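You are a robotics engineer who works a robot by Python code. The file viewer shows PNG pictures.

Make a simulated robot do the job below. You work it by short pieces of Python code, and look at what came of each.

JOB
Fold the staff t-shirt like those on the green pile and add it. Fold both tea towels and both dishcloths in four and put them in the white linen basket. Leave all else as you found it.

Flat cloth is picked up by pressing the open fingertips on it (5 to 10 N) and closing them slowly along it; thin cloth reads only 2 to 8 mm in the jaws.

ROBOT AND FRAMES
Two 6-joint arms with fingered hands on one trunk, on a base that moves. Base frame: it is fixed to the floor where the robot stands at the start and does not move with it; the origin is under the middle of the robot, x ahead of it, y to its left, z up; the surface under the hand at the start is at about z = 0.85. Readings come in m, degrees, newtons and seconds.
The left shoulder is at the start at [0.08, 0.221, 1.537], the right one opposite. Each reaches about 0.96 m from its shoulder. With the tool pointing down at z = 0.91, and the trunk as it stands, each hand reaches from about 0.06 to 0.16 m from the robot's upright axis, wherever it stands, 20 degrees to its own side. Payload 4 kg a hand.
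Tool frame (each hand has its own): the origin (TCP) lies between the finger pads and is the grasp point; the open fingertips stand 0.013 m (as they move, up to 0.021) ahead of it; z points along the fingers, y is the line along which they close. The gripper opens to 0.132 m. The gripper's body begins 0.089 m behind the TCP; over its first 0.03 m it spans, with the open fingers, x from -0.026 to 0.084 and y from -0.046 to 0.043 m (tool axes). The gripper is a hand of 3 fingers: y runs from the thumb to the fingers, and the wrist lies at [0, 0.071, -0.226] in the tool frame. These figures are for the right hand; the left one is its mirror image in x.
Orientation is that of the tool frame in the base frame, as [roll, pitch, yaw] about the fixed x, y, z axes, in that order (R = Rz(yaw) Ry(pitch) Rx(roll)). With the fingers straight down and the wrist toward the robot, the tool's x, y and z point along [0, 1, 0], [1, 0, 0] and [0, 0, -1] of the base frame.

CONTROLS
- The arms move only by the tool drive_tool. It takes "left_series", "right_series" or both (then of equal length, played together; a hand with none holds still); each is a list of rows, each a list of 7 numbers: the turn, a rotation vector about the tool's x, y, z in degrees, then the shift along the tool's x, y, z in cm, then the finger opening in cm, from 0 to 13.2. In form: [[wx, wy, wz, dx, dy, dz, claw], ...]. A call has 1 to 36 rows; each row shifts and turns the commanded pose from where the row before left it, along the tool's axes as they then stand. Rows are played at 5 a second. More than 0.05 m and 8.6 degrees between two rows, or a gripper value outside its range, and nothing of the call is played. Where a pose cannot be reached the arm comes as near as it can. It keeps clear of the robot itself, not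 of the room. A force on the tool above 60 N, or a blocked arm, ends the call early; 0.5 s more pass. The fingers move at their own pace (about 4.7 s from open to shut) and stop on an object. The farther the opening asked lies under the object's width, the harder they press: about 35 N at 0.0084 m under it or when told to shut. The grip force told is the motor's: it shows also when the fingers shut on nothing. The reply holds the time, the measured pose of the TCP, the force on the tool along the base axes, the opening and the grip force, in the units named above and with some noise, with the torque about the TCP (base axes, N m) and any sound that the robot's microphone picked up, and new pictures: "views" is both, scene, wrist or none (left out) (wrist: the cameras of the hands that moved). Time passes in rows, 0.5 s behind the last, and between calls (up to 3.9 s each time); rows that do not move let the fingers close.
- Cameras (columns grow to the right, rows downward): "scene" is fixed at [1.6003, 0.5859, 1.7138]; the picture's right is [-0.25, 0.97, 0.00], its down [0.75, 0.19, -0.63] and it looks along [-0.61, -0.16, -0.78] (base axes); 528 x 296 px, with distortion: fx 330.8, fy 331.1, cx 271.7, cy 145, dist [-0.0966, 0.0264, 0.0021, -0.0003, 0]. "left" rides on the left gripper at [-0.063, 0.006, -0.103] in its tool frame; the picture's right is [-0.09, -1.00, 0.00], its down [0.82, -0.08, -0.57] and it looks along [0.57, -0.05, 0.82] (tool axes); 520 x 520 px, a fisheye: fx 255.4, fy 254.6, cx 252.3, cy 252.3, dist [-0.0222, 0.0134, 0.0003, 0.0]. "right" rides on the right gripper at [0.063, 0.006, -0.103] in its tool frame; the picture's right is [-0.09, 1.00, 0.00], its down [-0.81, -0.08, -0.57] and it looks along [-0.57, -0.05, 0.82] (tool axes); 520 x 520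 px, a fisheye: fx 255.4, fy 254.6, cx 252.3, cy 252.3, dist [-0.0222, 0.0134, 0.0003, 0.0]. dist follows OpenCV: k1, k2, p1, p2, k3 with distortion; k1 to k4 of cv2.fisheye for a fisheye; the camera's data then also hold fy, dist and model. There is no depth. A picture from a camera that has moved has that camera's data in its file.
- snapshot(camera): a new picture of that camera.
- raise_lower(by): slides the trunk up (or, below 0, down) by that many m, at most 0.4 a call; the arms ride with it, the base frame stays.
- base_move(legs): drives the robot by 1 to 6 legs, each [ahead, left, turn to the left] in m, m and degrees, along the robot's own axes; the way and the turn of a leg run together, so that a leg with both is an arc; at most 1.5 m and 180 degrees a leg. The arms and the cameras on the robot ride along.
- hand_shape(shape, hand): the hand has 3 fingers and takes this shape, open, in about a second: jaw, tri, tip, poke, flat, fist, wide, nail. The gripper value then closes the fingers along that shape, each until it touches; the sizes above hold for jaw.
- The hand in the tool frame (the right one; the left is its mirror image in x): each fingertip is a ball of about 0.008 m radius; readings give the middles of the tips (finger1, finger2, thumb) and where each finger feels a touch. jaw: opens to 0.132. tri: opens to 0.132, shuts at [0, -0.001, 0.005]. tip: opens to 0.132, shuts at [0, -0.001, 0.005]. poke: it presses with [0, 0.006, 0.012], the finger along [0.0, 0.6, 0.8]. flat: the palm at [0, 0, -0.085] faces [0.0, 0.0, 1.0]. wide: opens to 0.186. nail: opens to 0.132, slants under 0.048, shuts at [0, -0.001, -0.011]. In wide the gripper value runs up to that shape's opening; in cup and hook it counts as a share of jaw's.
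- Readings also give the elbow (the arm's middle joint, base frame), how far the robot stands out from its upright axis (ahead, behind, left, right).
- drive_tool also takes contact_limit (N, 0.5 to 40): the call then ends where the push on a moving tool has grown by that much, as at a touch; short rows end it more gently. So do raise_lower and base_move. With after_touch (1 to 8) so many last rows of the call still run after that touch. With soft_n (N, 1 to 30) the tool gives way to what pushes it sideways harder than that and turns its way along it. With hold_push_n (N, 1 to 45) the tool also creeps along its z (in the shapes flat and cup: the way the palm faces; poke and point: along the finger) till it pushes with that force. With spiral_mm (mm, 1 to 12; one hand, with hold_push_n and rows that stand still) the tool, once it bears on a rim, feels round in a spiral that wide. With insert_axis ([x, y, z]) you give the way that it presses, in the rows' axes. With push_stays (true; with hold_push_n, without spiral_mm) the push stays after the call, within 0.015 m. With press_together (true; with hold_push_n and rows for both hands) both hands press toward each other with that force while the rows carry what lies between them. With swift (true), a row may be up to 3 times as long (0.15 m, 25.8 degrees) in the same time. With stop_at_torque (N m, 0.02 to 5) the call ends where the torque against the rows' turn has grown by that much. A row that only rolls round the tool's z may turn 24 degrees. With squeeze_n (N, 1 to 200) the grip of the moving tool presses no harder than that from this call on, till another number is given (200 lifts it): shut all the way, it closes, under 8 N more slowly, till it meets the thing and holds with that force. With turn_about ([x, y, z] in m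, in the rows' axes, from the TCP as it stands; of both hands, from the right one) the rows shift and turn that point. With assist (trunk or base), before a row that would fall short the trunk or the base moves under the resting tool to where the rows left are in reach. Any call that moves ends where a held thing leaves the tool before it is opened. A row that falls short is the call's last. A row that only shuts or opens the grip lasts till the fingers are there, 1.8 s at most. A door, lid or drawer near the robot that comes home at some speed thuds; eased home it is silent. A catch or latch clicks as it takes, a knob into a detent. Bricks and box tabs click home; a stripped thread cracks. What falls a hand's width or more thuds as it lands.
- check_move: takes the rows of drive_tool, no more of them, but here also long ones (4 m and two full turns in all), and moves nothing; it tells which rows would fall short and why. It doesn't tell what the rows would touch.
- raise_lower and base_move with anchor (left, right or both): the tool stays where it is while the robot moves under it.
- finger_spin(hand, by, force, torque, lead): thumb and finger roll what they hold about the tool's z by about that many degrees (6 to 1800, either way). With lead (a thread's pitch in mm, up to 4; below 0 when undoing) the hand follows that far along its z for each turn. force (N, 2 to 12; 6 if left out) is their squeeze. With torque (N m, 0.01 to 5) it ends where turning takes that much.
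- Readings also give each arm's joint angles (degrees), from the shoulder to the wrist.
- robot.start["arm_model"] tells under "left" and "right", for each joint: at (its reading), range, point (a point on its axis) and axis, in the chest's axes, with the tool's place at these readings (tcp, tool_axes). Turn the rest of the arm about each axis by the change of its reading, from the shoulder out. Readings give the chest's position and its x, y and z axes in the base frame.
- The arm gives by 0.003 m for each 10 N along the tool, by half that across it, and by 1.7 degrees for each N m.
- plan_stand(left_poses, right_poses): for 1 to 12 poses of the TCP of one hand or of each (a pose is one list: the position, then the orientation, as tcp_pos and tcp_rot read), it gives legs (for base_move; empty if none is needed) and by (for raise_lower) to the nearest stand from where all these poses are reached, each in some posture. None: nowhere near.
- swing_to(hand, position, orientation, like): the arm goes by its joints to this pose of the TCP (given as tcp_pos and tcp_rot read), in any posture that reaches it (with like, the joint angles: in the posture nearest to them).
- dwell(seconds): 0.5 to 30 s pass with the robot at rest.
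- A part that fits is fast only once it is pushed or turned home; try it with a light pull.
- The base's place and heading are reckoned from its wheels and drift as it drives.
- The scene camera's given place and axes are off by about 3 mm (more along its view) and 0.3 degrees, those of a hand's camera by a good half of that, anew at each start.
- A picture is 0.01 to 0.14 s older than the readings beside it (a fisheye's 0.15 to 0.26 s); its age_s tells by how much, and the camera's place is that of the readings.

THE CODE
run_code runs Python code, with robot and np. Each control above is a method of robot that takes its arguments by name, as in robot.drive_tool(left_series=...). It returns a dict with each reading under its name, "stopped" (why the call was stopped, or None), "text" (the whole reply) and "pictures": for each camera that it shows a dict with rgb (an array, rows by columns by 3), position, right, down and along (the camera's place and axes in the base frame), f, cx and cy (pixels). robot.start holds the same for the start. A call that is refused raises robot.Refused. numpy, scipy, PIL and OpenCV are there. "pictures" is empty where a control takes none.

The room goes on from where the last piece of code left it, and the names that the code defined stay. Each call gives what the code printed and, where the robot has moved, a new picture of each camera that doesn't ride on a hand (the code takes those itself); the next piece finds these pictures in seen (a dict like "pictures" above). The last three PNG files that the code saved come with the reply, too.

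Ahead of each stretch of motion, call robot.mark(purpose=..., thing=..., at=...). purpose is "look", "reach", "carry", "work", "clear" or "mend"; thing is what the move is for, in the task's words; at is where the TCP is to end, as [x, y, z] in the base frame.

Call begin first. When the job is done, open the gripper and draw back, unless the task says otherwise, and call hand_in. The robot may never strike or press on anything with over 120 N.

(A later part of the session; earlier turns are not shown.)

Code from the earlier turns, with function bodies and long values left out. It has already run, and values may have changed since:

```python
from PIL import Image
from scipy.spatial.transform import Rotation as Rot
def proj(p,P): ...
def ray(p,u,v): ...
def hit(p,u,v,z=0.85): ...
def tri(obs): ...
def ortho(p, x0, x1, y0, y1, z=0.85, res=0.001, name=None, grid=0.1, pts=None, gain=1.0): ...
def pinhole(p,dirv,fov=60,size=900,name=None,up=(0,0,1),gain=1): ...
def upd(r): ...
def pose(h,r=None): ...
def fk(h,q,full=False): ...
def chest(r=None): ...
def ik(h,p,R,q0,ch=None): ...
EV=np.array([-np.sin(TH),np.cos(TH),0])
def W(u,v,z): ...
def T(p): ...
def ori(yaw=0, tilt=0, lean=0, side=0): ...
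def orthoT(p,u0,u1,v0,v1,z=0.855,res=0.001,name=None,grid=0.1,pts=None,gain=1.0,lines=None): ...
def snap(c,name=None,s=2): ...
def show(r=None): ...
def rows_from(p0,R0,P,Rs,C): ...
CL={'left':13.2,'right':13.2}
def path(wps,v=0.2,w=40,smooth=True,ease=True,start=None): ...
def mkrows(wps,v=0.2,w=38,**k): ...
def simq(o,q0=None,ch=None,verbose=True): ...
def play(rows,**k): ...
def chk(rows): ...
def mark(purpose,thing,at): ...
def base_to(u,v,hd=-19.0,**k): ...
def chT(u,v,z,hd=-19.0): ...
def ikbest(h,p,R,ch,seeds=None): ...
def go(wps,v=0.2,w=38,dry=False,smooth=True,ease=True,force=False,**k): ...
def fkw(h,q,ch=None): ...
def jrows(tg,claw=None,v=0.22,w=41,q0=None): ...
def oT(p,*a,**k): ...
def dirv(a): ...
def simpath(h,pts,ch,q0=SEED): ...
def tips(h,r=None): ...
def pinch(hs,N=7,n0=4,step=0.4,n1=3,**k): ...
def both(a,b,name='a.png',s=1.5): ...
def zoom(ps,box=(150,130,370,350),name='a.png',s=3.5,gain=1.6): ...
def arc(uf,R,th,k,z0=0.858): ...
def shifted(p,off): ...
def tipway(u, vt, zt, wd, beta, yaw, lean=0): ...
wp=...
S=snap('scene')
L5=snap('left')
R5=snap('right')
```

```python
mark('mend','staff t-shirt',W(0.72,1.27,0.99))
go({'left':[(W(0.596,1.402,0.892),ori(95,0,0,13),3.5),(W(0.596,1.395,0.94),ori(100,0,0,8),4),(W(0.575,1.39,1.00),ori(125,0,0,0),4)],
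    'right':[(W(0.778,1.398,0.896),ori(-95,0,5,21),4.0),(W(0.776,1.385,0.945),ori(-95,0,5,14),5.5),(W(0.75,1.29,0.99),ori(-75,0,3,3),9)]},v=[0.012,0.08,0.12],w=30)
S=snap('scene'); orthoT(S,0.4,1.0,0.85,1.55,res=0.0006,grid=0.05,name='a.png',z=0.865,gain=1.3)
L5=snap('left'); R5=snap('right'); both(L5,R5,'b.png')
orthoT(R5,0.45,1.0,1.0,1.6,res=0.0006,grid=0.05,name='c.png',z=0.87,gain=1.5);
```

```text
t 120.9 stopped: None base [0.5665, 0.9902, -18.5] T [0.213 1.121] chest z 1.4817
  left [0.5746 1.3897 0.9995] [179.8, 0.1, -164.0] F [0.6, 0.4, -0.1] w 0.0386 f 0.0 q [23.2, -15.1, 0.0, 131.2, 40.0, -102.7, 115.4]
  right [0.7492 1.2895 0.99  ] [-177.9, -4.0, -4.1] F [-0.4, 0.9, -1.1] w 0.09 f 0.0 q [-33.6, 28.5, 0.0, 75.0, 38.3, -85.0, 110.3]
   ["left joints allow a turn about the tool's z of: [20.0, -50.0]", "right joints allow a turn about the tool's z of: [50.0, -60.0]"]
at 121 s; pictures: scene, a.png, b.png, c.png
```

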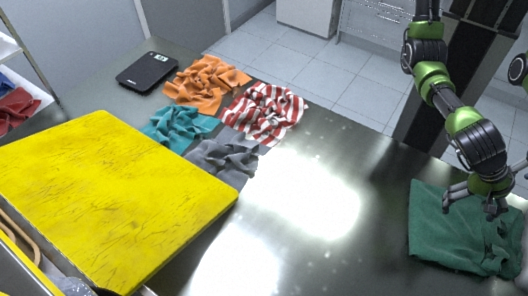

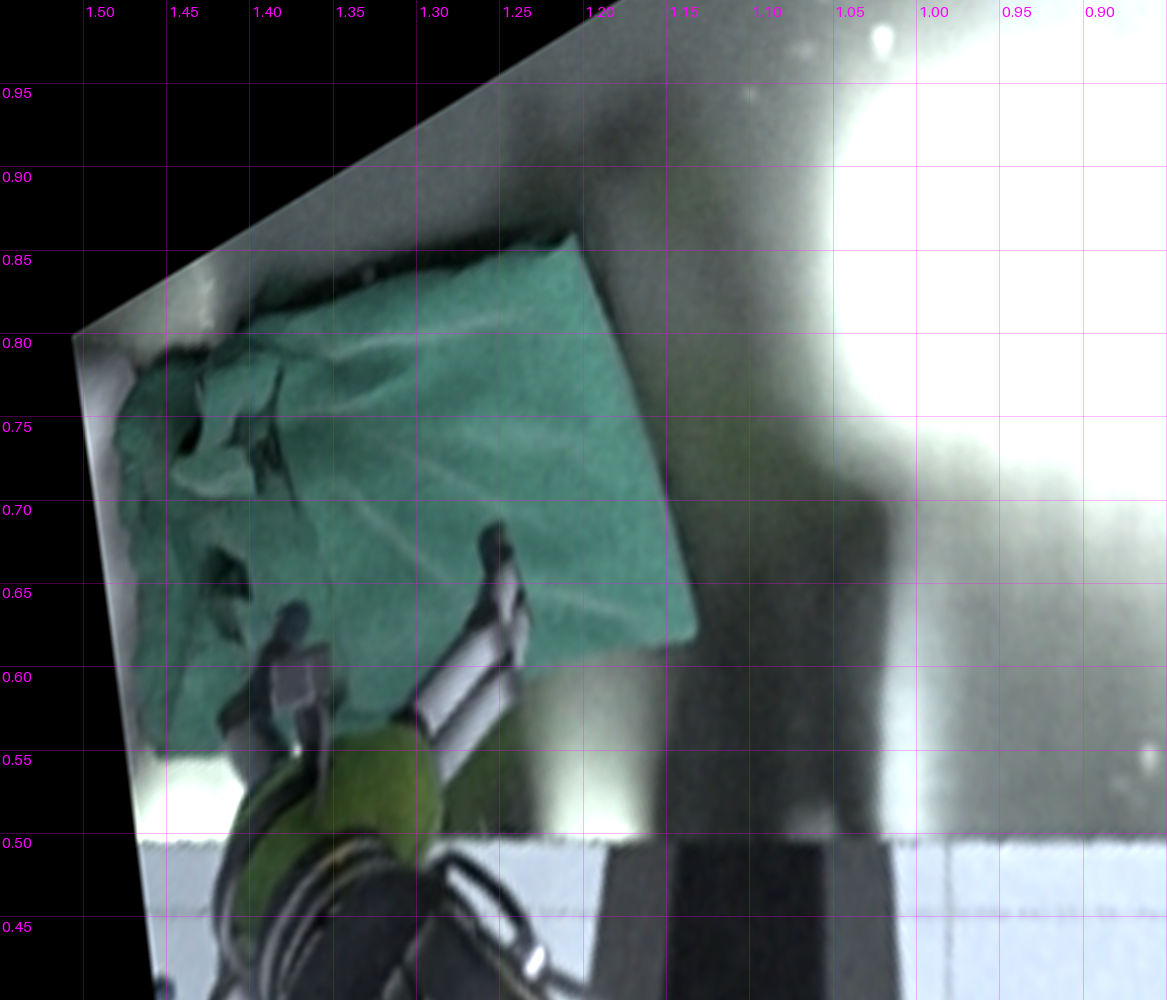

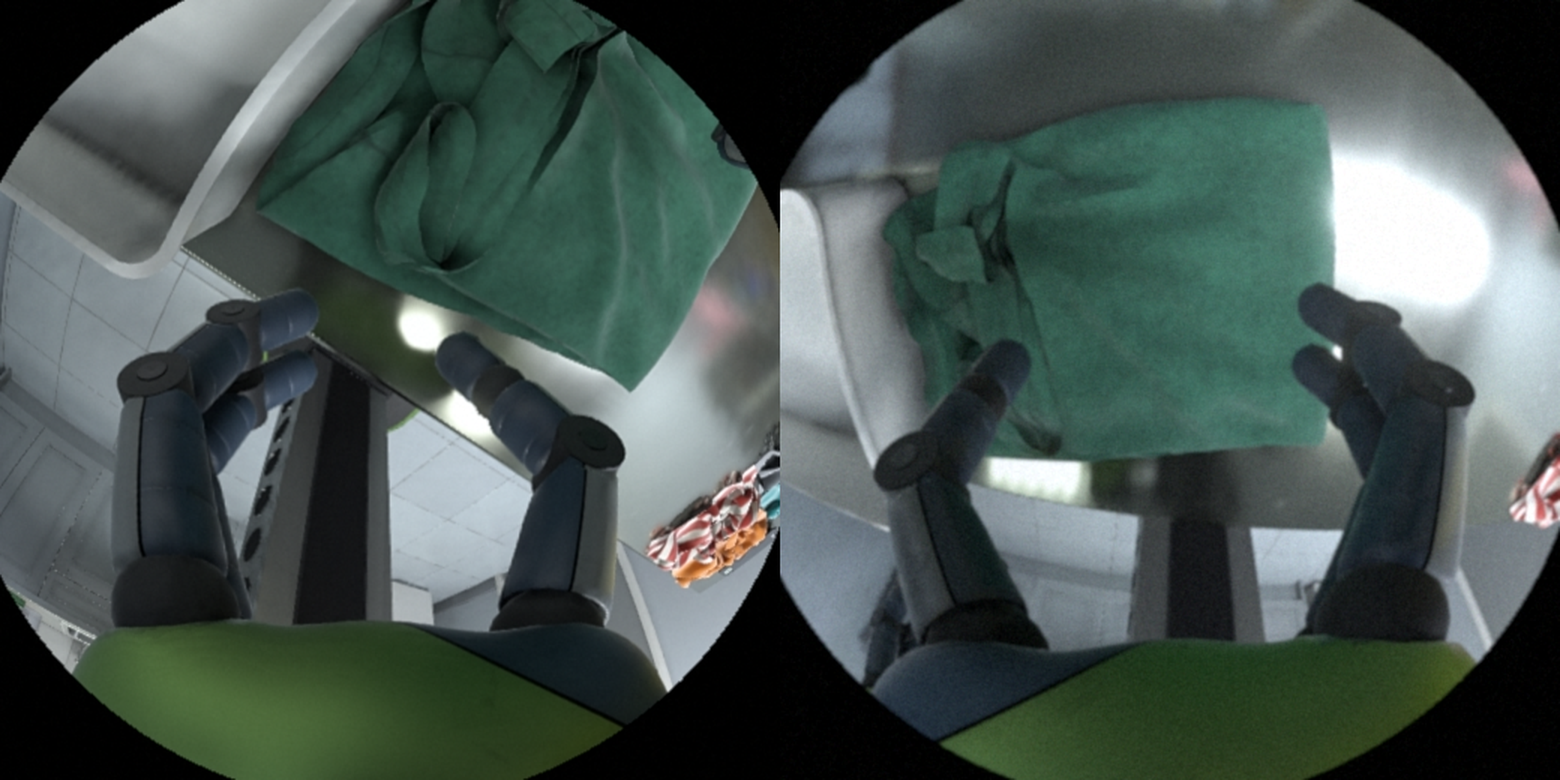

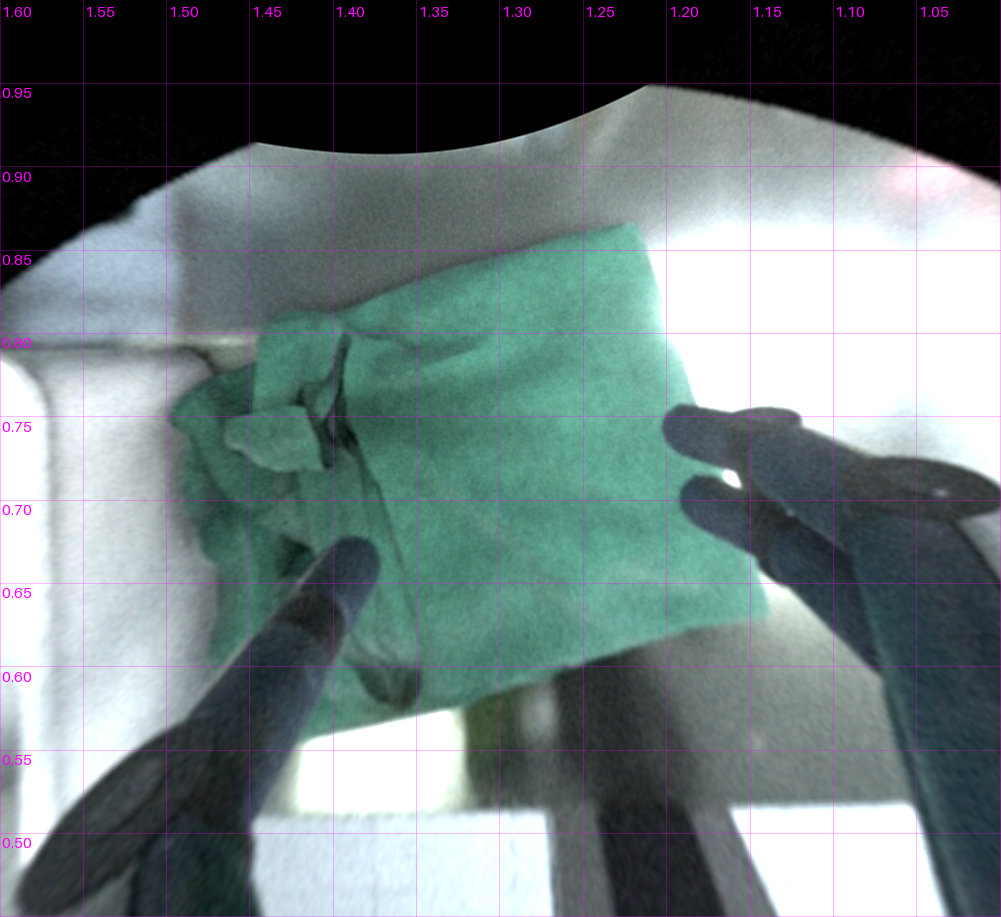

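```python
mark('reach','staff t-shirt',W(0.722,1.272,0.885))
go({'right':[(W(0.725,1.275,0.93),ori(-48),11),(W(0.722,1.272,0.889),ori(-45),11)]},v=[0.12,0.08])
mark('work','staff t-shirt',W(0.56,0.985,0.88))
wp={'right':[(W(0.725,1.17,0.889),ori(-52),11),(W(0.69,1.07,0.889),ori(-95),11),(W(0.64,1.0,0.889),ori(-135),11),(W(0.60,0.985,0.889),ori(-151),11)]}
rows,o=mkrows(wp,v=0.09,w=24); simq(o); chk(rows); print(len(rows['right']))
```

```text
t 123.0 stopped: None base [0.5665, 0.9902, -18.5] T [0.213 1.121] chest z 1.4817
  left [0.5749 1.3899 0.9992] [179.8, 0.1, -164.1] F [0.4, 0.6, 0.1] w 0.0386 f 0.1 q [23.1, -15.1, 0.0, 131.2, 39.9, -102.7, 115.3]
  right [0.7221 1.2726 0.8889] [-179.9, 0.4, 26.3] F [-0.5, 0.2, 0.6] w 0.1106 f 0.1 q [-33.7, 34.2, 0.0, 49.2, 39.2, -92.3, 77.2]
   ["right joints allow a turn about the tool's z of: [80.0, -40.0]"]
right n 28 worst 0.0 qend [-11. -20.   0. 116.  13. -58. 159.] min [-33. -20.   0.  49.  13. -99.  77.] max [ -9.  34.   0. 116.  40. -58. 159.]
every row is in reach
right fingertips at the last pose, as now bent (base frame): [[0.828, 0.714, 0.881], [0.823, 0.737, 0.882], [0.95, 0.747, 0.884]]
28
at 123 s; pictures: scene
```

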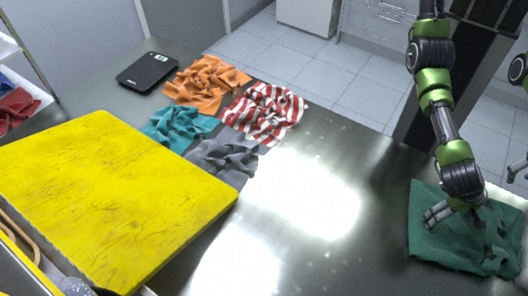

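```python
R_=rows['right']
r=play({'right':[[0,0,0,0,0,0,11]]*6+R_[:13]},hold_push_n=3); show(r)
S=snap('scene'); orthoT(S,0.4,1.0,0.75,1.55,res=0.0007,grid=0.05,name='a.png',z=0.865,gain=1.3)
L5=snap('left'); R5=snap('right'); both(L5,R5,'b.png')
```

```text
t 127.7 stopped: None base [0.5665, 0.9902, -18.5] T [0.213 1.121] chest z 1.4817
  left [0.5747 1.3893 0.9995] [179.7, 0.2, -164.1] F [0.6, 0.6, -0.1] w 0.0386 f 0.0 q [23.1, -15.0, 0.0, 131.1, 39.9, -102.7, 115.3]
  right [0.702  1.0932 0.8728] [-179.4, -0.2, -12.5] F [-0.5, 1.1, 3.2] w 0.109 f 0.0 q [-15.9, 7.9, 0.0, 85.6, 40.0, -86.2, 99.4]
   ["right joints allow a turn about the tool's z of: [60.0, -50.0]"]
at 129 s; pictures: scene, a.png, b.png
```

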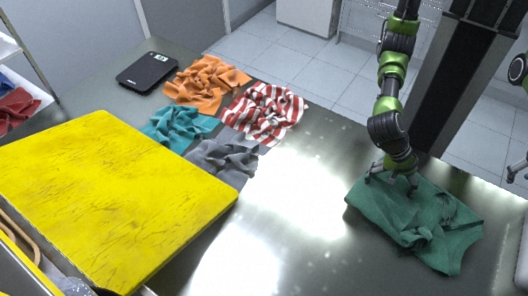

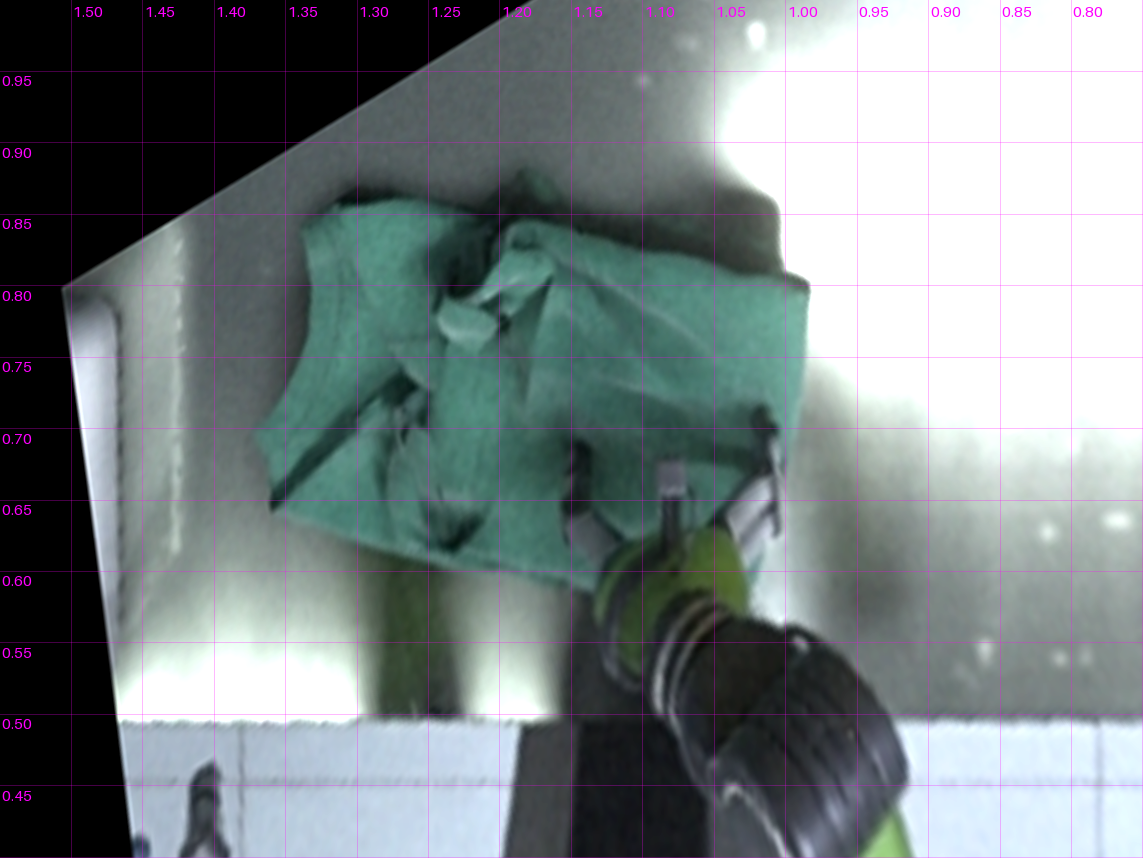

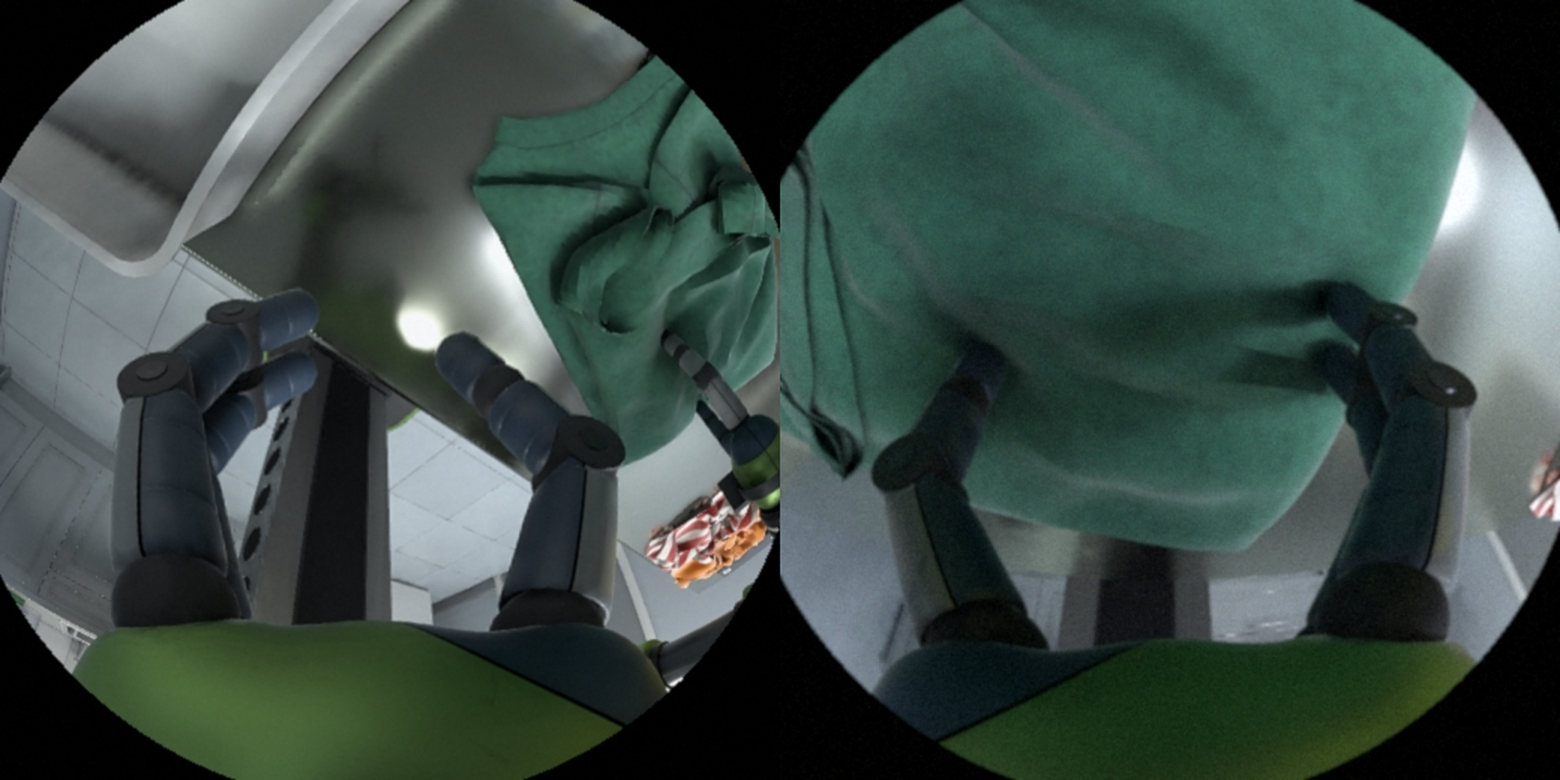

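```python
show()
p,R=pose('right'); z=p[2]
wp={'right':[(W(0.685,1.02,z),ori(-112),11),(W(0.655,0.955,z),ori(-145),11),(W(0.615,0.925,z),ori(-166),11)]}
rows,o=mkrows(wp,v=0.08,w=24); simq(o); c=chk(rows)
if 'fall short' not in c['text']:
    mark('work','staff t-shirt',W(0.615,0.925,z))
    r=play(rows,hold_push_n=3); show(r)
S=snap('scene'); orthoT(S,0.4,1.05,0.65,1.4,res=0.0007,grid=0.05,name='a.png',z=0.865,gain=1.3)
L5=snap('left'); R5=snap('right'); both(L5,R5,'b.png')
```

```text
t 127.7 stopped: None base [0.5665, 0.9902, -18.5] T [0.213 1.121] chest z 1.4817
  left [0.5747 1.3893 0.9995] [179.7, 0.2, -164.1] F [0.6, 0.6, -0.1] w 0.0386 f 0.0 q [23.1, -15.0, 0.0, 131.1, 39.9, -102.7, 115.3]
  right [0.702  1.0932 0.8728] [-179.4, -0.2, -12.5] F [-0.5, 1.1, 3.2] w 0.109 f 0.0 q [-15.9, 7.9, 0.0, 85.6, 40.0, -86.2, 99.4]
   ["right joints allow a turn about the tool's z of: [60.0, -50.0]"]
right n 19 worst 0.0 qend [ -1. -19.   0. 113.  10. -55. 165.] min [-15. -19.   0.  86.  10. -85. 101.] max [ -1.   8.   0. 113.  40. -55. 165.]
every row is in reach
right fingertips at the last pose, as now bent (base frame): [[0.82, 0.668, 0.868], [0.822, 0.692, 0.868], [0.947, 0.669, 0.869]]
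t 137.8 stopped: None base [0.5665, 0.9902, -18.5] T [0.213 1.121] chest z 1.4817
  left [0.5751 1.3889 0.9999] [179.7, 0.2, -164.1] F [0.3, 0.5, 0.0] w 0.0386 f 0.0 q [23.0, -14.9, 0.0, 131.0, 39.9, -102.7, 115.5]
  right [0.616  0.9245 0.8721] [-179.8, -0.3, -94.7] F [1.4, 0.8, 1.3] w 0.1102 f 0.1 q [-1.6, -19.7, 0.0, 113.0, 9.7, -54.1, 164.6]
   ["right joints allow a turn about the tool's z of: [0.0, -100.0]"]
at 139 s; pictures: scene, a.png, b.png
```

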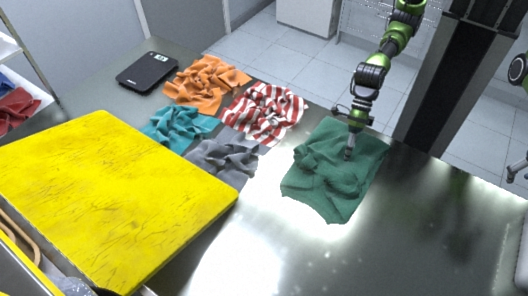

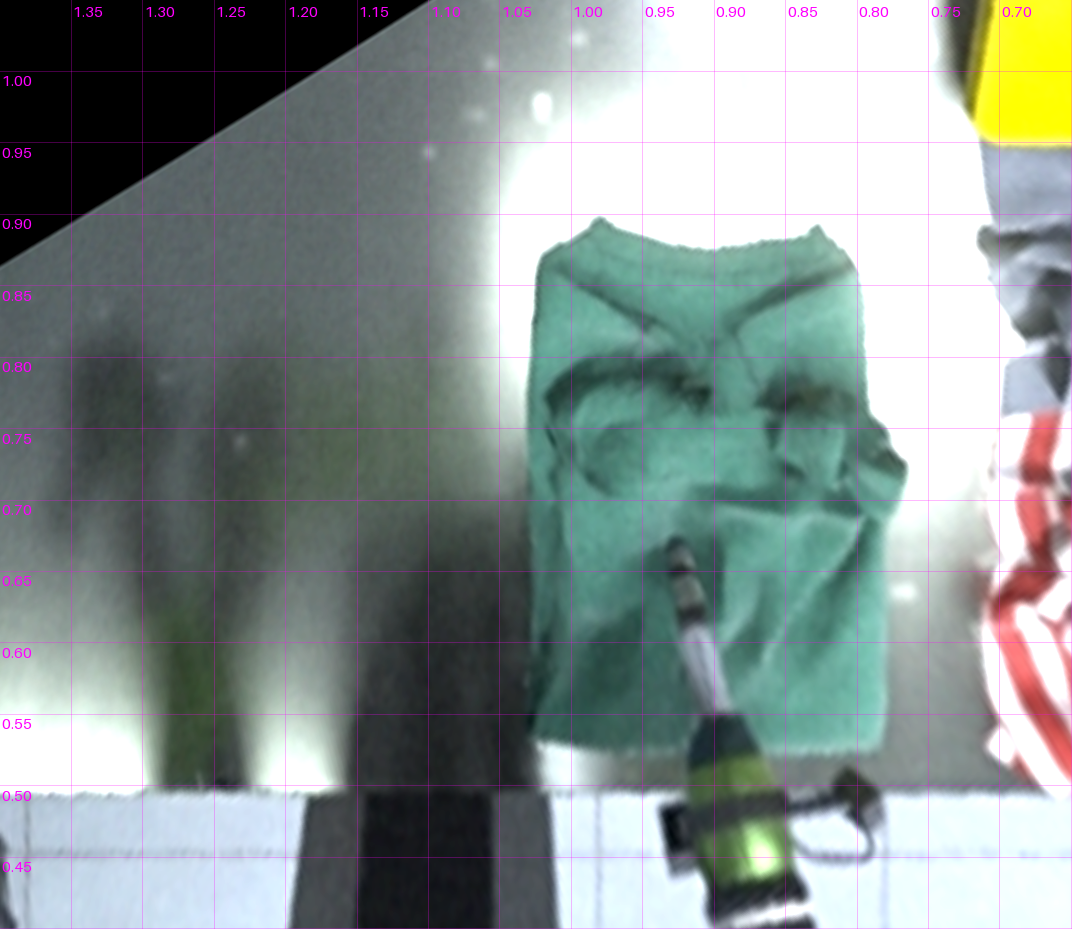

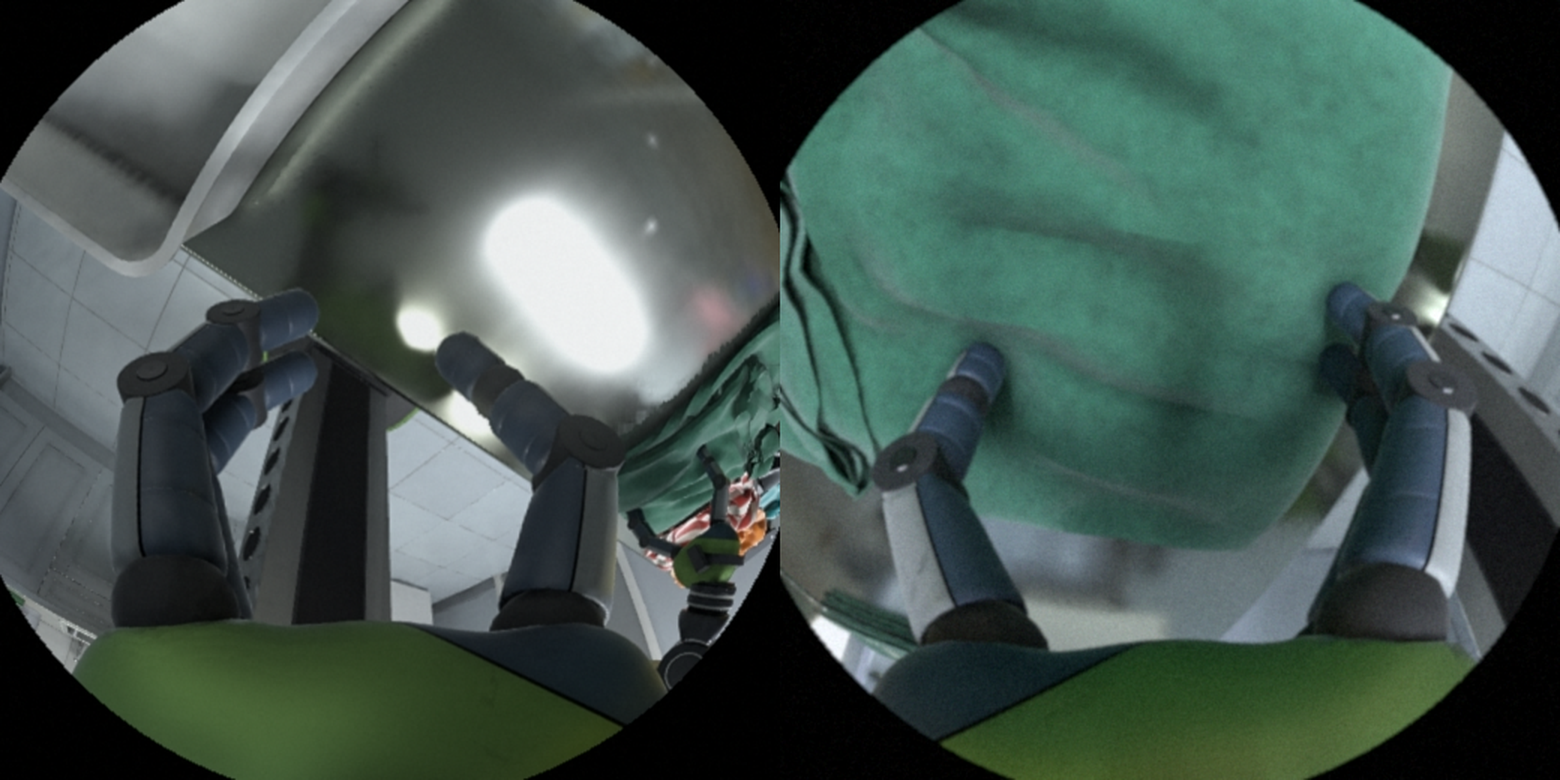

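```python
mark('work','staff t-shirt',W(0.526,0.925,0.878))
go({'right':[(W(0.575,0.925,0.8715),ori(-166),11),(W(0.527,0.925,0.878),ori(-166,0,-7),11),(W(0.527,0.925,0.94),ori(-160,0,-3),9)]},v=[0.07,0.05,0.1],smooth=False)
def sand(h,az,lean,back=0):
    # flipped hand (thumb on top), pointing along azimuth az (deg from +u), lean from vertical; then turned back about v by 'back'
    return Rot.from_rotvec(EV*np.radians(back))*Rot.from_euler('z',az,degrees=True)*ori(180,0,lean)
for bu,zc in [(0.0,1.48),(0.0,1.40)]:
    print(bu,zc); ch=chT(bu,0.915,zc)
    for h,s,v in [('left',-1,1.0),('right',1,0.83)]:
        simpath(h,[(W(u,v,z),sand(h,s*az,55,b)) for u,z,b,az in [(0.43,0.88,0,45),(0.483,0.86,0,45),(0.45,0.98,25,45),(0.44,1.08,40,45),(0.6,0.98,55,45)]],ch)
    ch=chT(bu+0.2,0.915,zc)
    for h,s,v in [('left',-1,1.0),('right',1,0.83)]:
        simpath(h,[(W(u,v,z),sand(h,s*az,55,b)) for u,z,b,az in [(0.78,0.89,70,45),(0.85,0.89,70,45)]],ch)
S=snap('scene'); orthoT(S,0.35,1.0,0.65,1.2,res=0.0007,grid=0.05,name='a.png',z=0.855,gain=1.3);
```

```text
t 142.7 stopped: None base [0.5665, 0.9902, -18.5] T [0.213 1.121] chest z 1.4817
  left [0.5748 1.3887 1.0001] [179.7, 0.2, -164.1] F [0.2, 0.7, 0.0] w 0.0386 f 0.0 q [23.0, -14.9, 0.0, 131.0, 39.9, -102.7, 115.5]
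  right [0.5266 0.9256 0.9388] [177.0, 1.0, -89.4] F [-0.6, 0.1, -0.4] w 0.0888 f 0.1 q [-0.5, -31.5, 0.0, 132.2, 13.2, -66.0, 159.8]
   ["right joints allow a turn about the tool's z of: [0.0, -70.0]"]
0.0 1.48
   left [0.43, 1.0, 0.88] [7, -22, 0, 89, 112, -58, 59] 0.0
   left [0.483, 1.0, 0.86] [5, -13, 0, 79, 114, -57, 57] 0.0
   left [0.45, 1.0, 0.98] [5, -18, 0, 115, 70, -54, 125] 0.0
   left [0.44, 1.0, 1.08] [5, -10, 0, 129, 51, -74, 162] 0.0
   left [0.6, 1.0, 0.98] [3, 17, 0, 82, 51, -69, 159] 0.0
   right [0.43, 0.83, 0.88] [7, -22, 0, 89, 112, -58, 59] 0.0
   right [0.483, 0.83, 0.86] [5, -13, 0, 79, 114, -57, 57] 0.0
   right [0.45, 0.83, 0.98] [5, -18, 0, 115, 70, -54, 125] 0.0
   right [0.44, 0.83, 1.08] [5, -10, 0, 129, 51, -74, 162] 0.0
   right [0.6, 0.83, 0.98] [3, 17, 0, 81, 51, -69, 159] 0.0
   left [0.78, 1.0, 0.89] [3, 24, 0, 58, 51, -68, 156] 0.0
   left [0.85, 1.0, 0.89] [2, 49, 0, 12, 60, -56, 138] 0.0001
   right [0.78, 0.83, 0.89] [3, 24, 0, 57, 51, -68, 156] 0.0
   right [0.85, 0.83, 0.89] [2, 49, 0, 12, 60, -56, 138] 0.0001
0.0 1.4
   left [0.43, 1.0, 0.88] [7, -27, 0, 106, 104, -54, 74] 0.0
   left [0.483, 1.0, 0.86] [5, -18, 0, 97, 105, -53, 73] 0.0
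   left [0.45, 1.0, 0.98] [5, -17, 0, 127, 61, -60, 140] 0.0
   left [0.44, 1.0, 1.08] [5, -3, 0, 137, 50, -83, 172] 0.0051
   left [0.6, 1.0, 0.98] [3, 19, 0, 92, 48, -78, 169] 0.0
   right [0.43, 0.83, 0.88] [7, -27, 0, 106, 104, -54, 74] 0.0
   right [0.483, 0.83, 0.86] [5, -18, 0, 97, 105, -53, 73] 0.0
   right [0.45, 0.83, 0.98] [5, -17, 0, 127, 61, -60, 140] 0.0
   right [0.44, 0.83, 1.08] [5, -3, 0, 137, 50, -83, 172] 0.005
   right [0.6, 0.83, 0.98] [3, 19, 0, 92, 48, -78, 169] 0.0
   left [0.78, 1.0, 0.89] [3, 22, 0, 74, 47, -77, 168] 0.0
   left [0.85, 1.0, 0.89] [2, 35, 0, 52, 49, -71, 162] 0.0
   right [0.78, 0.83, 0.89] [3, 22, 0, 74, 47, -77, 168] 0.0
   right [0.85, 0.83, 0.89] [2, 35, 0, 52, 49, -71, 162] 0.0
at 143 s; pictures: scene, a.png
```

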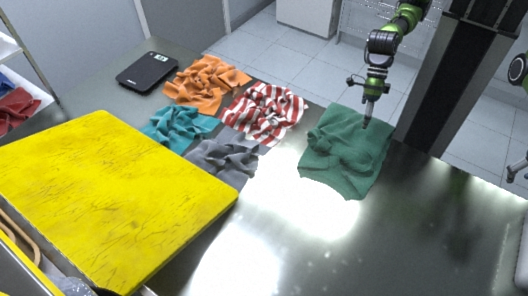

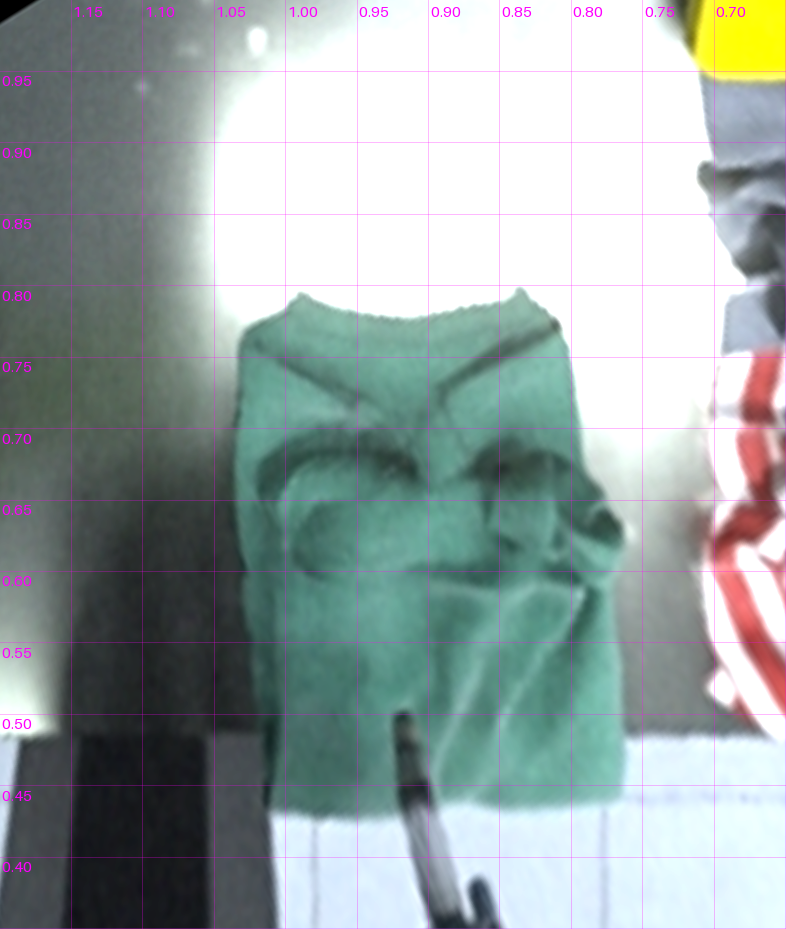

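```python
mark('reach','staff t-shirt',W(0.43,1.03,0.86))
base_to(0.0,0.90)
sL=sand('left',-45,55); sR=sand('right',45,55)
tg={'left':[(W(0.425,1.045,0.860),sL,[7,-22,0,89,112,-58,59])],'right':[(W(0.425,0.750,0.860),sR,[7,-22,0,89,112,-58,59])]}
rows,o=jrows(tg,claw={'left':7.5,'right':7.5})
for h in o:
    print(h,len(rows[h])); print(np.round([T(p) for p in o[h][2]][::2],3).tolist())
chk(rows);
```

```text
t 145.0 stopped: None base [0.2902, 0.8508, -19.0] T [-0.003  0.899] chest z 1.4817
  left [0.3634 1.1684 0.999 ] [179.7, 0.1, -164.3] F [0.0, 0.9, 0.1] w 0.0386 f 0.1 q [22.9, -14.8, 0.0, 131.0, 39.9, -102.7, 115.5]
  right [0.314  0.7062 0.9381] [176.8, 1.0, -89.6] F [-0.7, -0.3, -0.2] w 0.0888 f 0.0 q [-0.8, -31.5, 0.0, 132.0, 13.1, -65.9, 160.1]
left 12
[[0.369, 1.158, 0.989], [0.388, 1.116, 0.954], [0.403, 1.078, 0.928], [0.415, 1.052, 0.908], [0.423, 1.042, 0.889], [0.425, 1.043, 0.866]]
right 12
[[0.312, 0.712, 0.926], [0.312, 0.736, 0.885], [0.325, 0.761, 0.858], [0.35, 0.778, 0.847], [0.383, 0.778, 0.849], [0.417, 0.758, 0.858]]
every row is in reach
left fingertips at the last pose, as now bent (base frame): [[0.747, 0.865, 0.835], [0.725, 0.855, 0.835], [0.75, 0.831, 0.882]]
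right fingertips at the last pose, as now bent (base frame): [[0.626, 0.548, 0.815], [0.616, 0.57, 0.815], [0.675, 0.585, 0.903]]
at 145 s; pictures: scene
```

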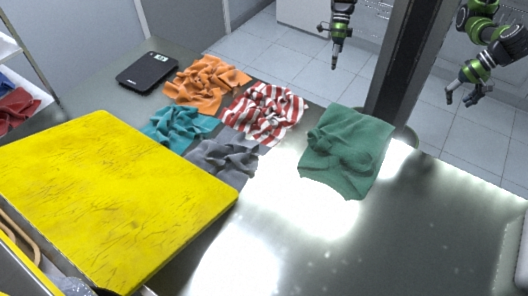

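```python
r=play(rows); show(r)
S=snap('scene'); L5=snap('left'); R5=snap('right'); both(L5,R5,'b.png')
Image.fromarray(np.hstack([oT(L5,0.38,0.62,0.7,1.12,z=0.855,res=0.0006,grid=0.05,gain=1.5),oT(R5,0.38,0.62,0.7,1.12,z=0.855,res=0.0006,grid=0.05,gain=1.5)])).save('a.png')
print(T(L5['position']),T(R5['position']))
```

```text
t 148.2 stopped: None base [0.2878, 0.8487, -18.8] T [-0.004  0.896] chest z 1.4817
  left [0.4234 1.0434 0.8605] [-125.2, 0.2, -154.1] F [1.9, 0.6, -1.9] w 0.0746 f 0.1 q [23.8, -19.2, 0.0, 83.6, 104.0, -73.4, 61.1]
  right [0.4232 0.7485 0.8611] [-124.6, 0.1, -63.8] F [0.2, 2.2, -3.1] w 0.0742 f 0.0 q [25.9, -18.8, 0.0, 83.0, 103.5, -75.4, 61.6]
   ["left joints allow a turn about the tool's z of: [260.0, -20.0]", "right joints allow a turn about the tool's z of: [20.0, -260.0]"]
[0.40643039 1.14849229 0.9152    ] [0.40472392 0.64172744 0.9139    ]
at 148 s; pictures: scene, b.png, a.png
```

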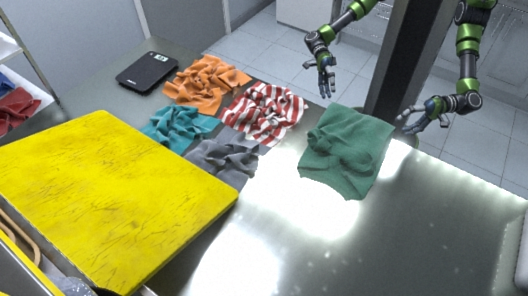

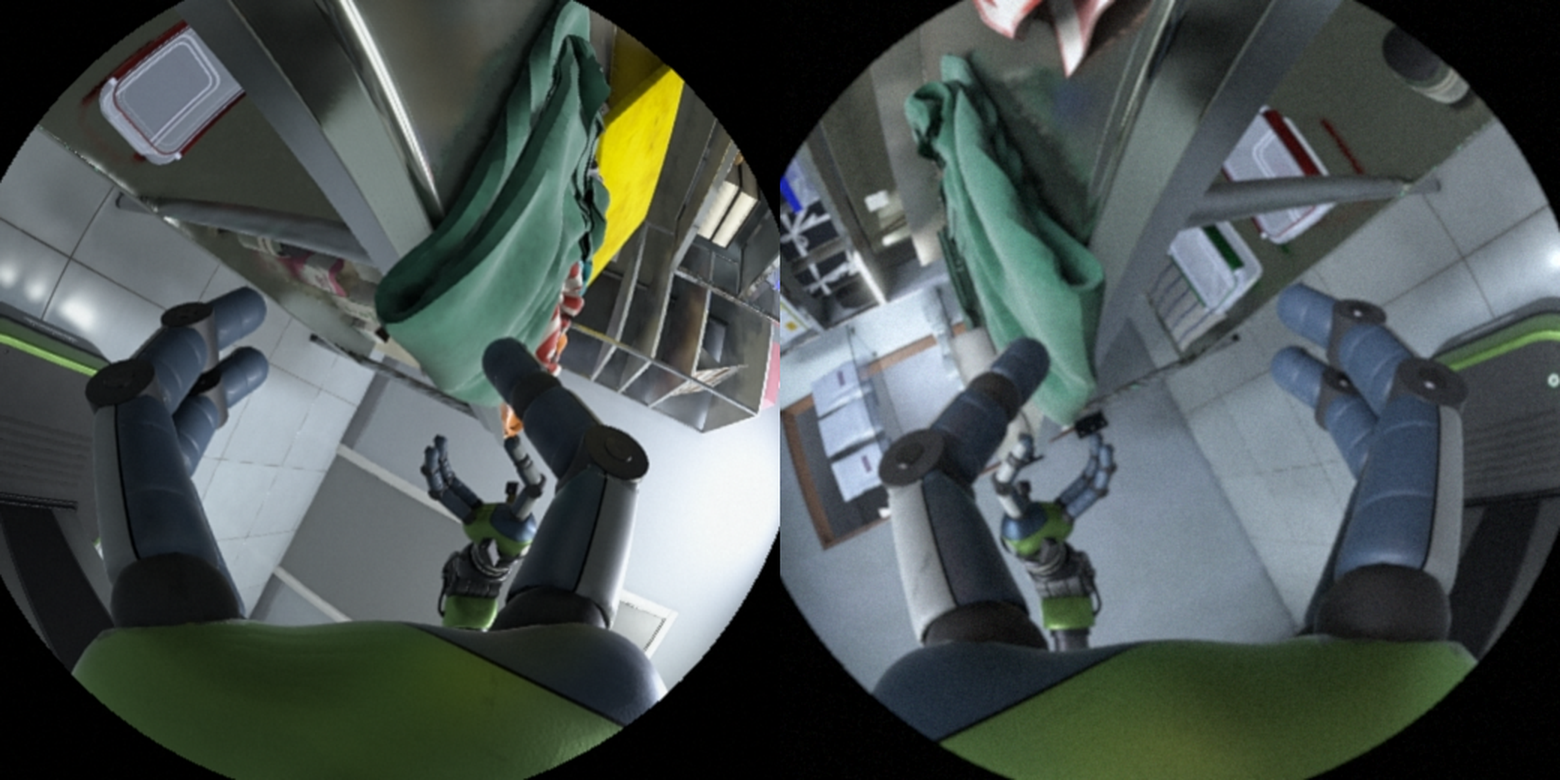

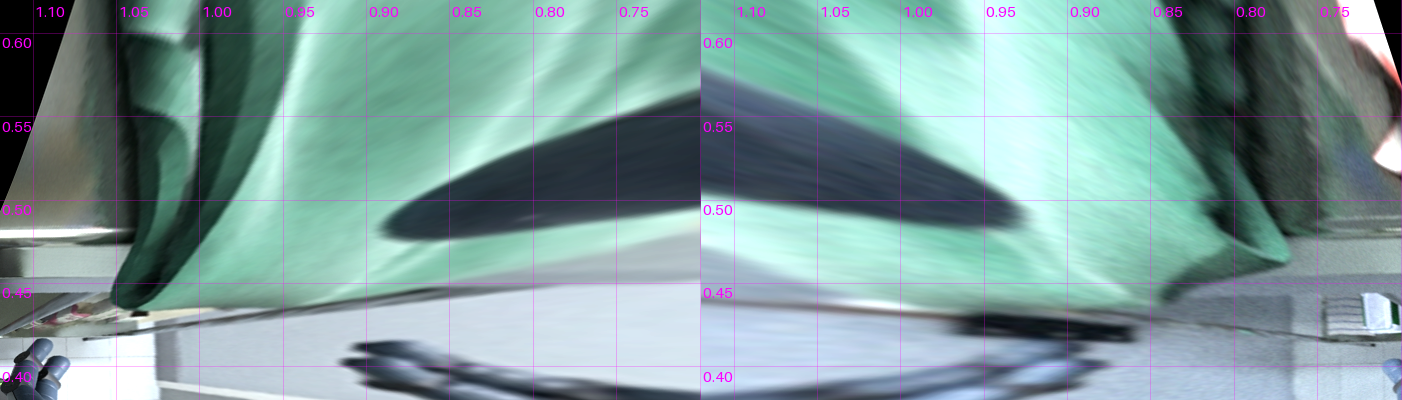

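```python
def sc(u,v,z=0.855): return tuple(proj(S,W(u,v,z)))
for nm,obs in [('Lc',[(L5,388/1.5,315/1.5),(S,*sc(0.435,1.012))]),('Lc3',[(L5,388/1.5,315/1.5),(R5,290/1.5,425/1.5)]),('Rc',[(R5,315/1.5,285/1.5),(S,*sc(0.438,0.766))]),('Rc3',[(R5,315/1.5,285/1.5),(L5,470/1.5,403/1.5)])]:
    X,e=tri(obs); print(nm,np.round(T(X),3),e)
# table edge (bright rounded line) from the hand cameras
for z in (0.847,0.85,0.853):
    print(z,np.round(T(hit(L5,415/1.5,160/1.5,z)),3),np.round(T(hit(L5,350/1.5,10/1.5,z)),3),np.round(T(hit(R5,(1110-780)/1.5,150/1.5,z)),3),np.round(T(hit(R5,(1150-780)/1.5,40/1.5,z)),3))
def tipsW(h,p,R,wd):
    y=wd/200+0.0085; s=1 if h=='right' else -1
    return [p+R.apply(t) for t in ([0.012*s,y,0.0046],[-0.012*s,y,0.0046],[0,-y,0.004])]
for h,p,R in [('left',W(0.461,0.985,0.852),sL),('right',W(0.461,0.802,0.852),sR)]:
    for wd in (7.5,4,1): print(h,wd,np.round([T(x) for x in tipsW(h,p,R,wd)],3).tolist())
```

```text
Lc [0.439 1.016 0.849] [array([ 5.6, 12.1]), array([0.2, 2.2])]
Lc3 [0.44  1.027 0.847] [array([-2.7,  2. ]), array([-1. , -0.7])]
Rc [0.455 0.768 0.865] [array([-2.7,  9.5]), array([-1.3,  0.9])]
Rc3 [0.464 0.79  0.846] [array([9.3, 4.2]), array([ 4.4, -1.7])]
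0.847 [0.488 1.062 0.847] [0.489 1.12  0.847] [0.494 0.732 0.847] [0.496 0.686 0.847]
0.85 [0.485 1.066 0.85 ] [0.486 1.122 0.85 ] [0.49  0.728 0.85 ] [0.492 0.684 0.85 ]
0.853 [0.481 1.069 0.853] [0.482 1.123 0.853] [0.486 0.723 0.853] [0.488 0.682 0.853]
left 7.5 [[0.453, 1.009, 0.812], [0.437, 0.993, 0.812], [0.482, 0.964, 0.887]]
left 4 [[0.461, 1.002, 0.826], [0.444, 0.985, 0.826], [0.475, 0.971, 0.873]]
left 1 [[0.467, 0.996, 0.838], [0.45, 0.979, 0.838], [0.469, 0.977, 0.861]]
right 7.5 [[0.453, 0.778, 0.812], [0.437, 0.794, 0.812], [0.482, 0.823, 0.887]]
right 4 [[0.461, 0.785, 0.826], [0.444, 0.802, 0.826], [0.475, 0.816, 0.873]]
right 1 [[0.467, 0.791, 0.838], [0.45, 0.808, 0.838], [0.469, 0.81, 0.861]]
at 148 s; pictures: none, as the robot has not moved
```

```python
pL=W(0.465,0.987,0.853); pR=W(0.469,0.803,0.856)
mark('reach','staff t-shirt',pL)
go({'left':[(pL+[0,0,0.006],sL,8.2)],'right':[(pR+[0,0,0.006],sR,8.2)]},v=0.08)
def shut(hs,dz=0,step=0.7,n1=3,to=0,**k):
    c0=max(CL[h] for h in hs); n=int(np.ceil((c0-to)/step)); rows={}
    for h in hs:
        p,R=pose(h); d=R.inv().apply([0,0,dz])*100/n
        rows[h]=[[0,0,0,*map(float,d),float(to+(CL[h]-to)*(1-(i+1)/n))] for i in range(n)]+[[0,0,0,0,0,0,to]]*n1
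    r=play(rows,**k); show(r); return r
shut(['left','right'],dz=-0.005)
L5=snap('left'); R5=snap('right'); both(L5,R5,'b.png')
```

```text
t 149.9 stopped: None base [0.2878, 0.8487, -18.8] T [-0.004  0.896] chest z 1.4817
  left [0.466  0.987  0.8598] [-124.8, 0.1, -154.1] F [1.3, 1.1, -2.0] w 0.0828 f 0.1 q [6.6, -15.5, 0.0, 80.4, 113.7, -58.7, 56.2]
  right [0.4693 0.8029 0.8609] [-125.3, 0.2, -64.3] F [0.2, 1.6, -2.7] w 0.0806 f 0.1 q [8.4, -15.2, 0.0, 80.8, 112.1, -59.3, 58.0]
   ["left joints allow a turn about the tool's z of: [270.0, -50.0]", "right joints allow a turn about the tool's z of: [60.0, -280.0]"]
t 155.5 stopped: None base [0.2878, 0.8487, -18.8] T [-0.004  0.896] chest z 1.4817
  left [0.466  0.9877 0.8563] [-124.7, 0.1, -154.1] F [1.6, 0.4, -0.9] w 0.0132 f 35.1 q [6.8, -15.1, 0.0, 79.3, 114.0, -59.2, 55.5]
  right [0.4687 0.8024 0.8575] [-125.2, 0.2, -64.3] F [0.5, 1.3, -2.7] w 0.0134 f 35.8 q [8.5, -15.0, 0.0, 79.8, 112.4, -59.7, 57.3]
   ['left_mean force: [1.61, 0.35, -0.76]', 'right_mean force: [0.57, 1.19, -2.72]', "left joints allow a turn about the tool's z of: [270.0, -50.0]", "right joints allow a turn about the tool's z of: [60.0, -270.0]"]
at 156 s; pictures: scene, b.png
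```

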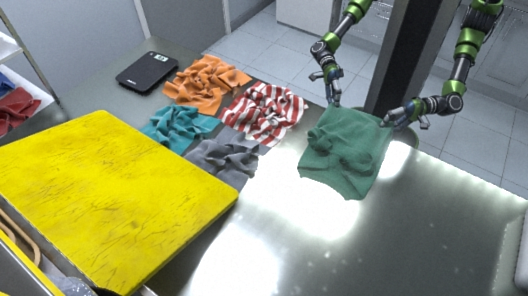

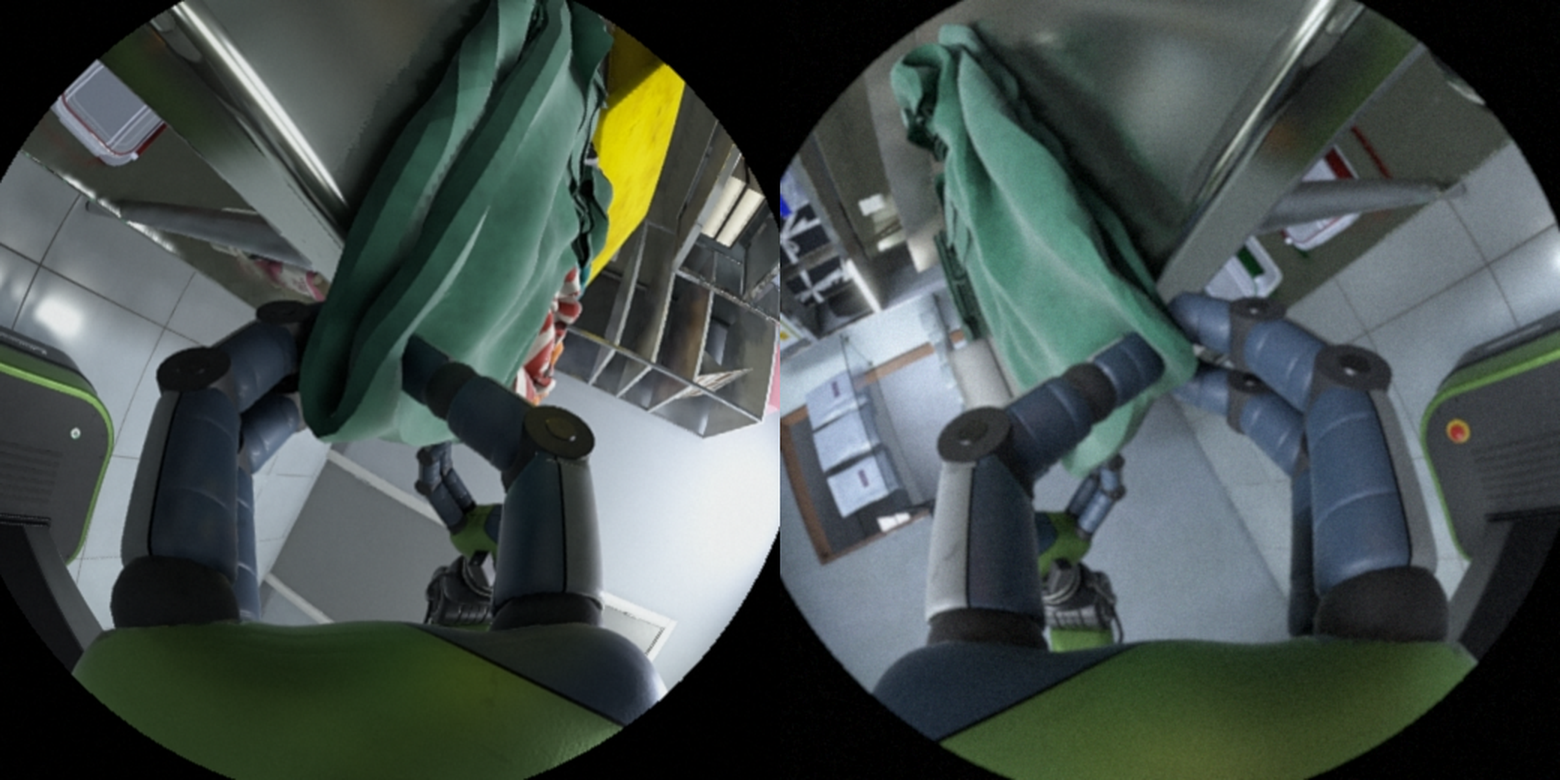

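```python
vL,vR=0.989,0.801
def pair(lst,az=45,lean=55):
    return {'left':[(W(u,vL,z),sand('left',-az,lean,b),0) for u,z,b in lst],'right':[(W(u+0.002,vR,z),sand('right',az,lean,b),0) for u,z,b in lst]}
wp=pair([(0.455,0.92,6),(0.44,1.05,18),(0.425,1.16,22)])
mark('work','staff t-shirt',W(0.425,vL,1.16))
go(wp,v=0.13)
S=snap('scene','a.png'); L5=snap('left'); R5=snap('right'); both(L5,R5,'b.png')
```

```text
t 160.1 stopped: None base [0.2878, 0.8487, -18.8] T [-0.004  0.896] chest z 1.4817
  left [0.426  0.9902 1.1586] [-141.1, -15.6, -151.9] F [1.1, 0.0, -1.9] w 0.0132 f 34.7 q [7.4, -16.0, 0.0, 142.8, 57.7, -69.0, 152.3]
  right [0.427  0.8027 1.1588] [-141.0, 14.9, -66.1] F [0.5, 0.7, -2.8] w 0.013 f 34.5 q [8.7, -16.0, 0.0, 142.8, 58.5, -69.6, 151.1]
   ["left joints allow a turn about the tool's z of: [80.0, -10.0]", "right joints allow a turn about the tool's z of: [10.0, -80.0]"]
at 160 s; pictures: scene, a.png, b.png
```

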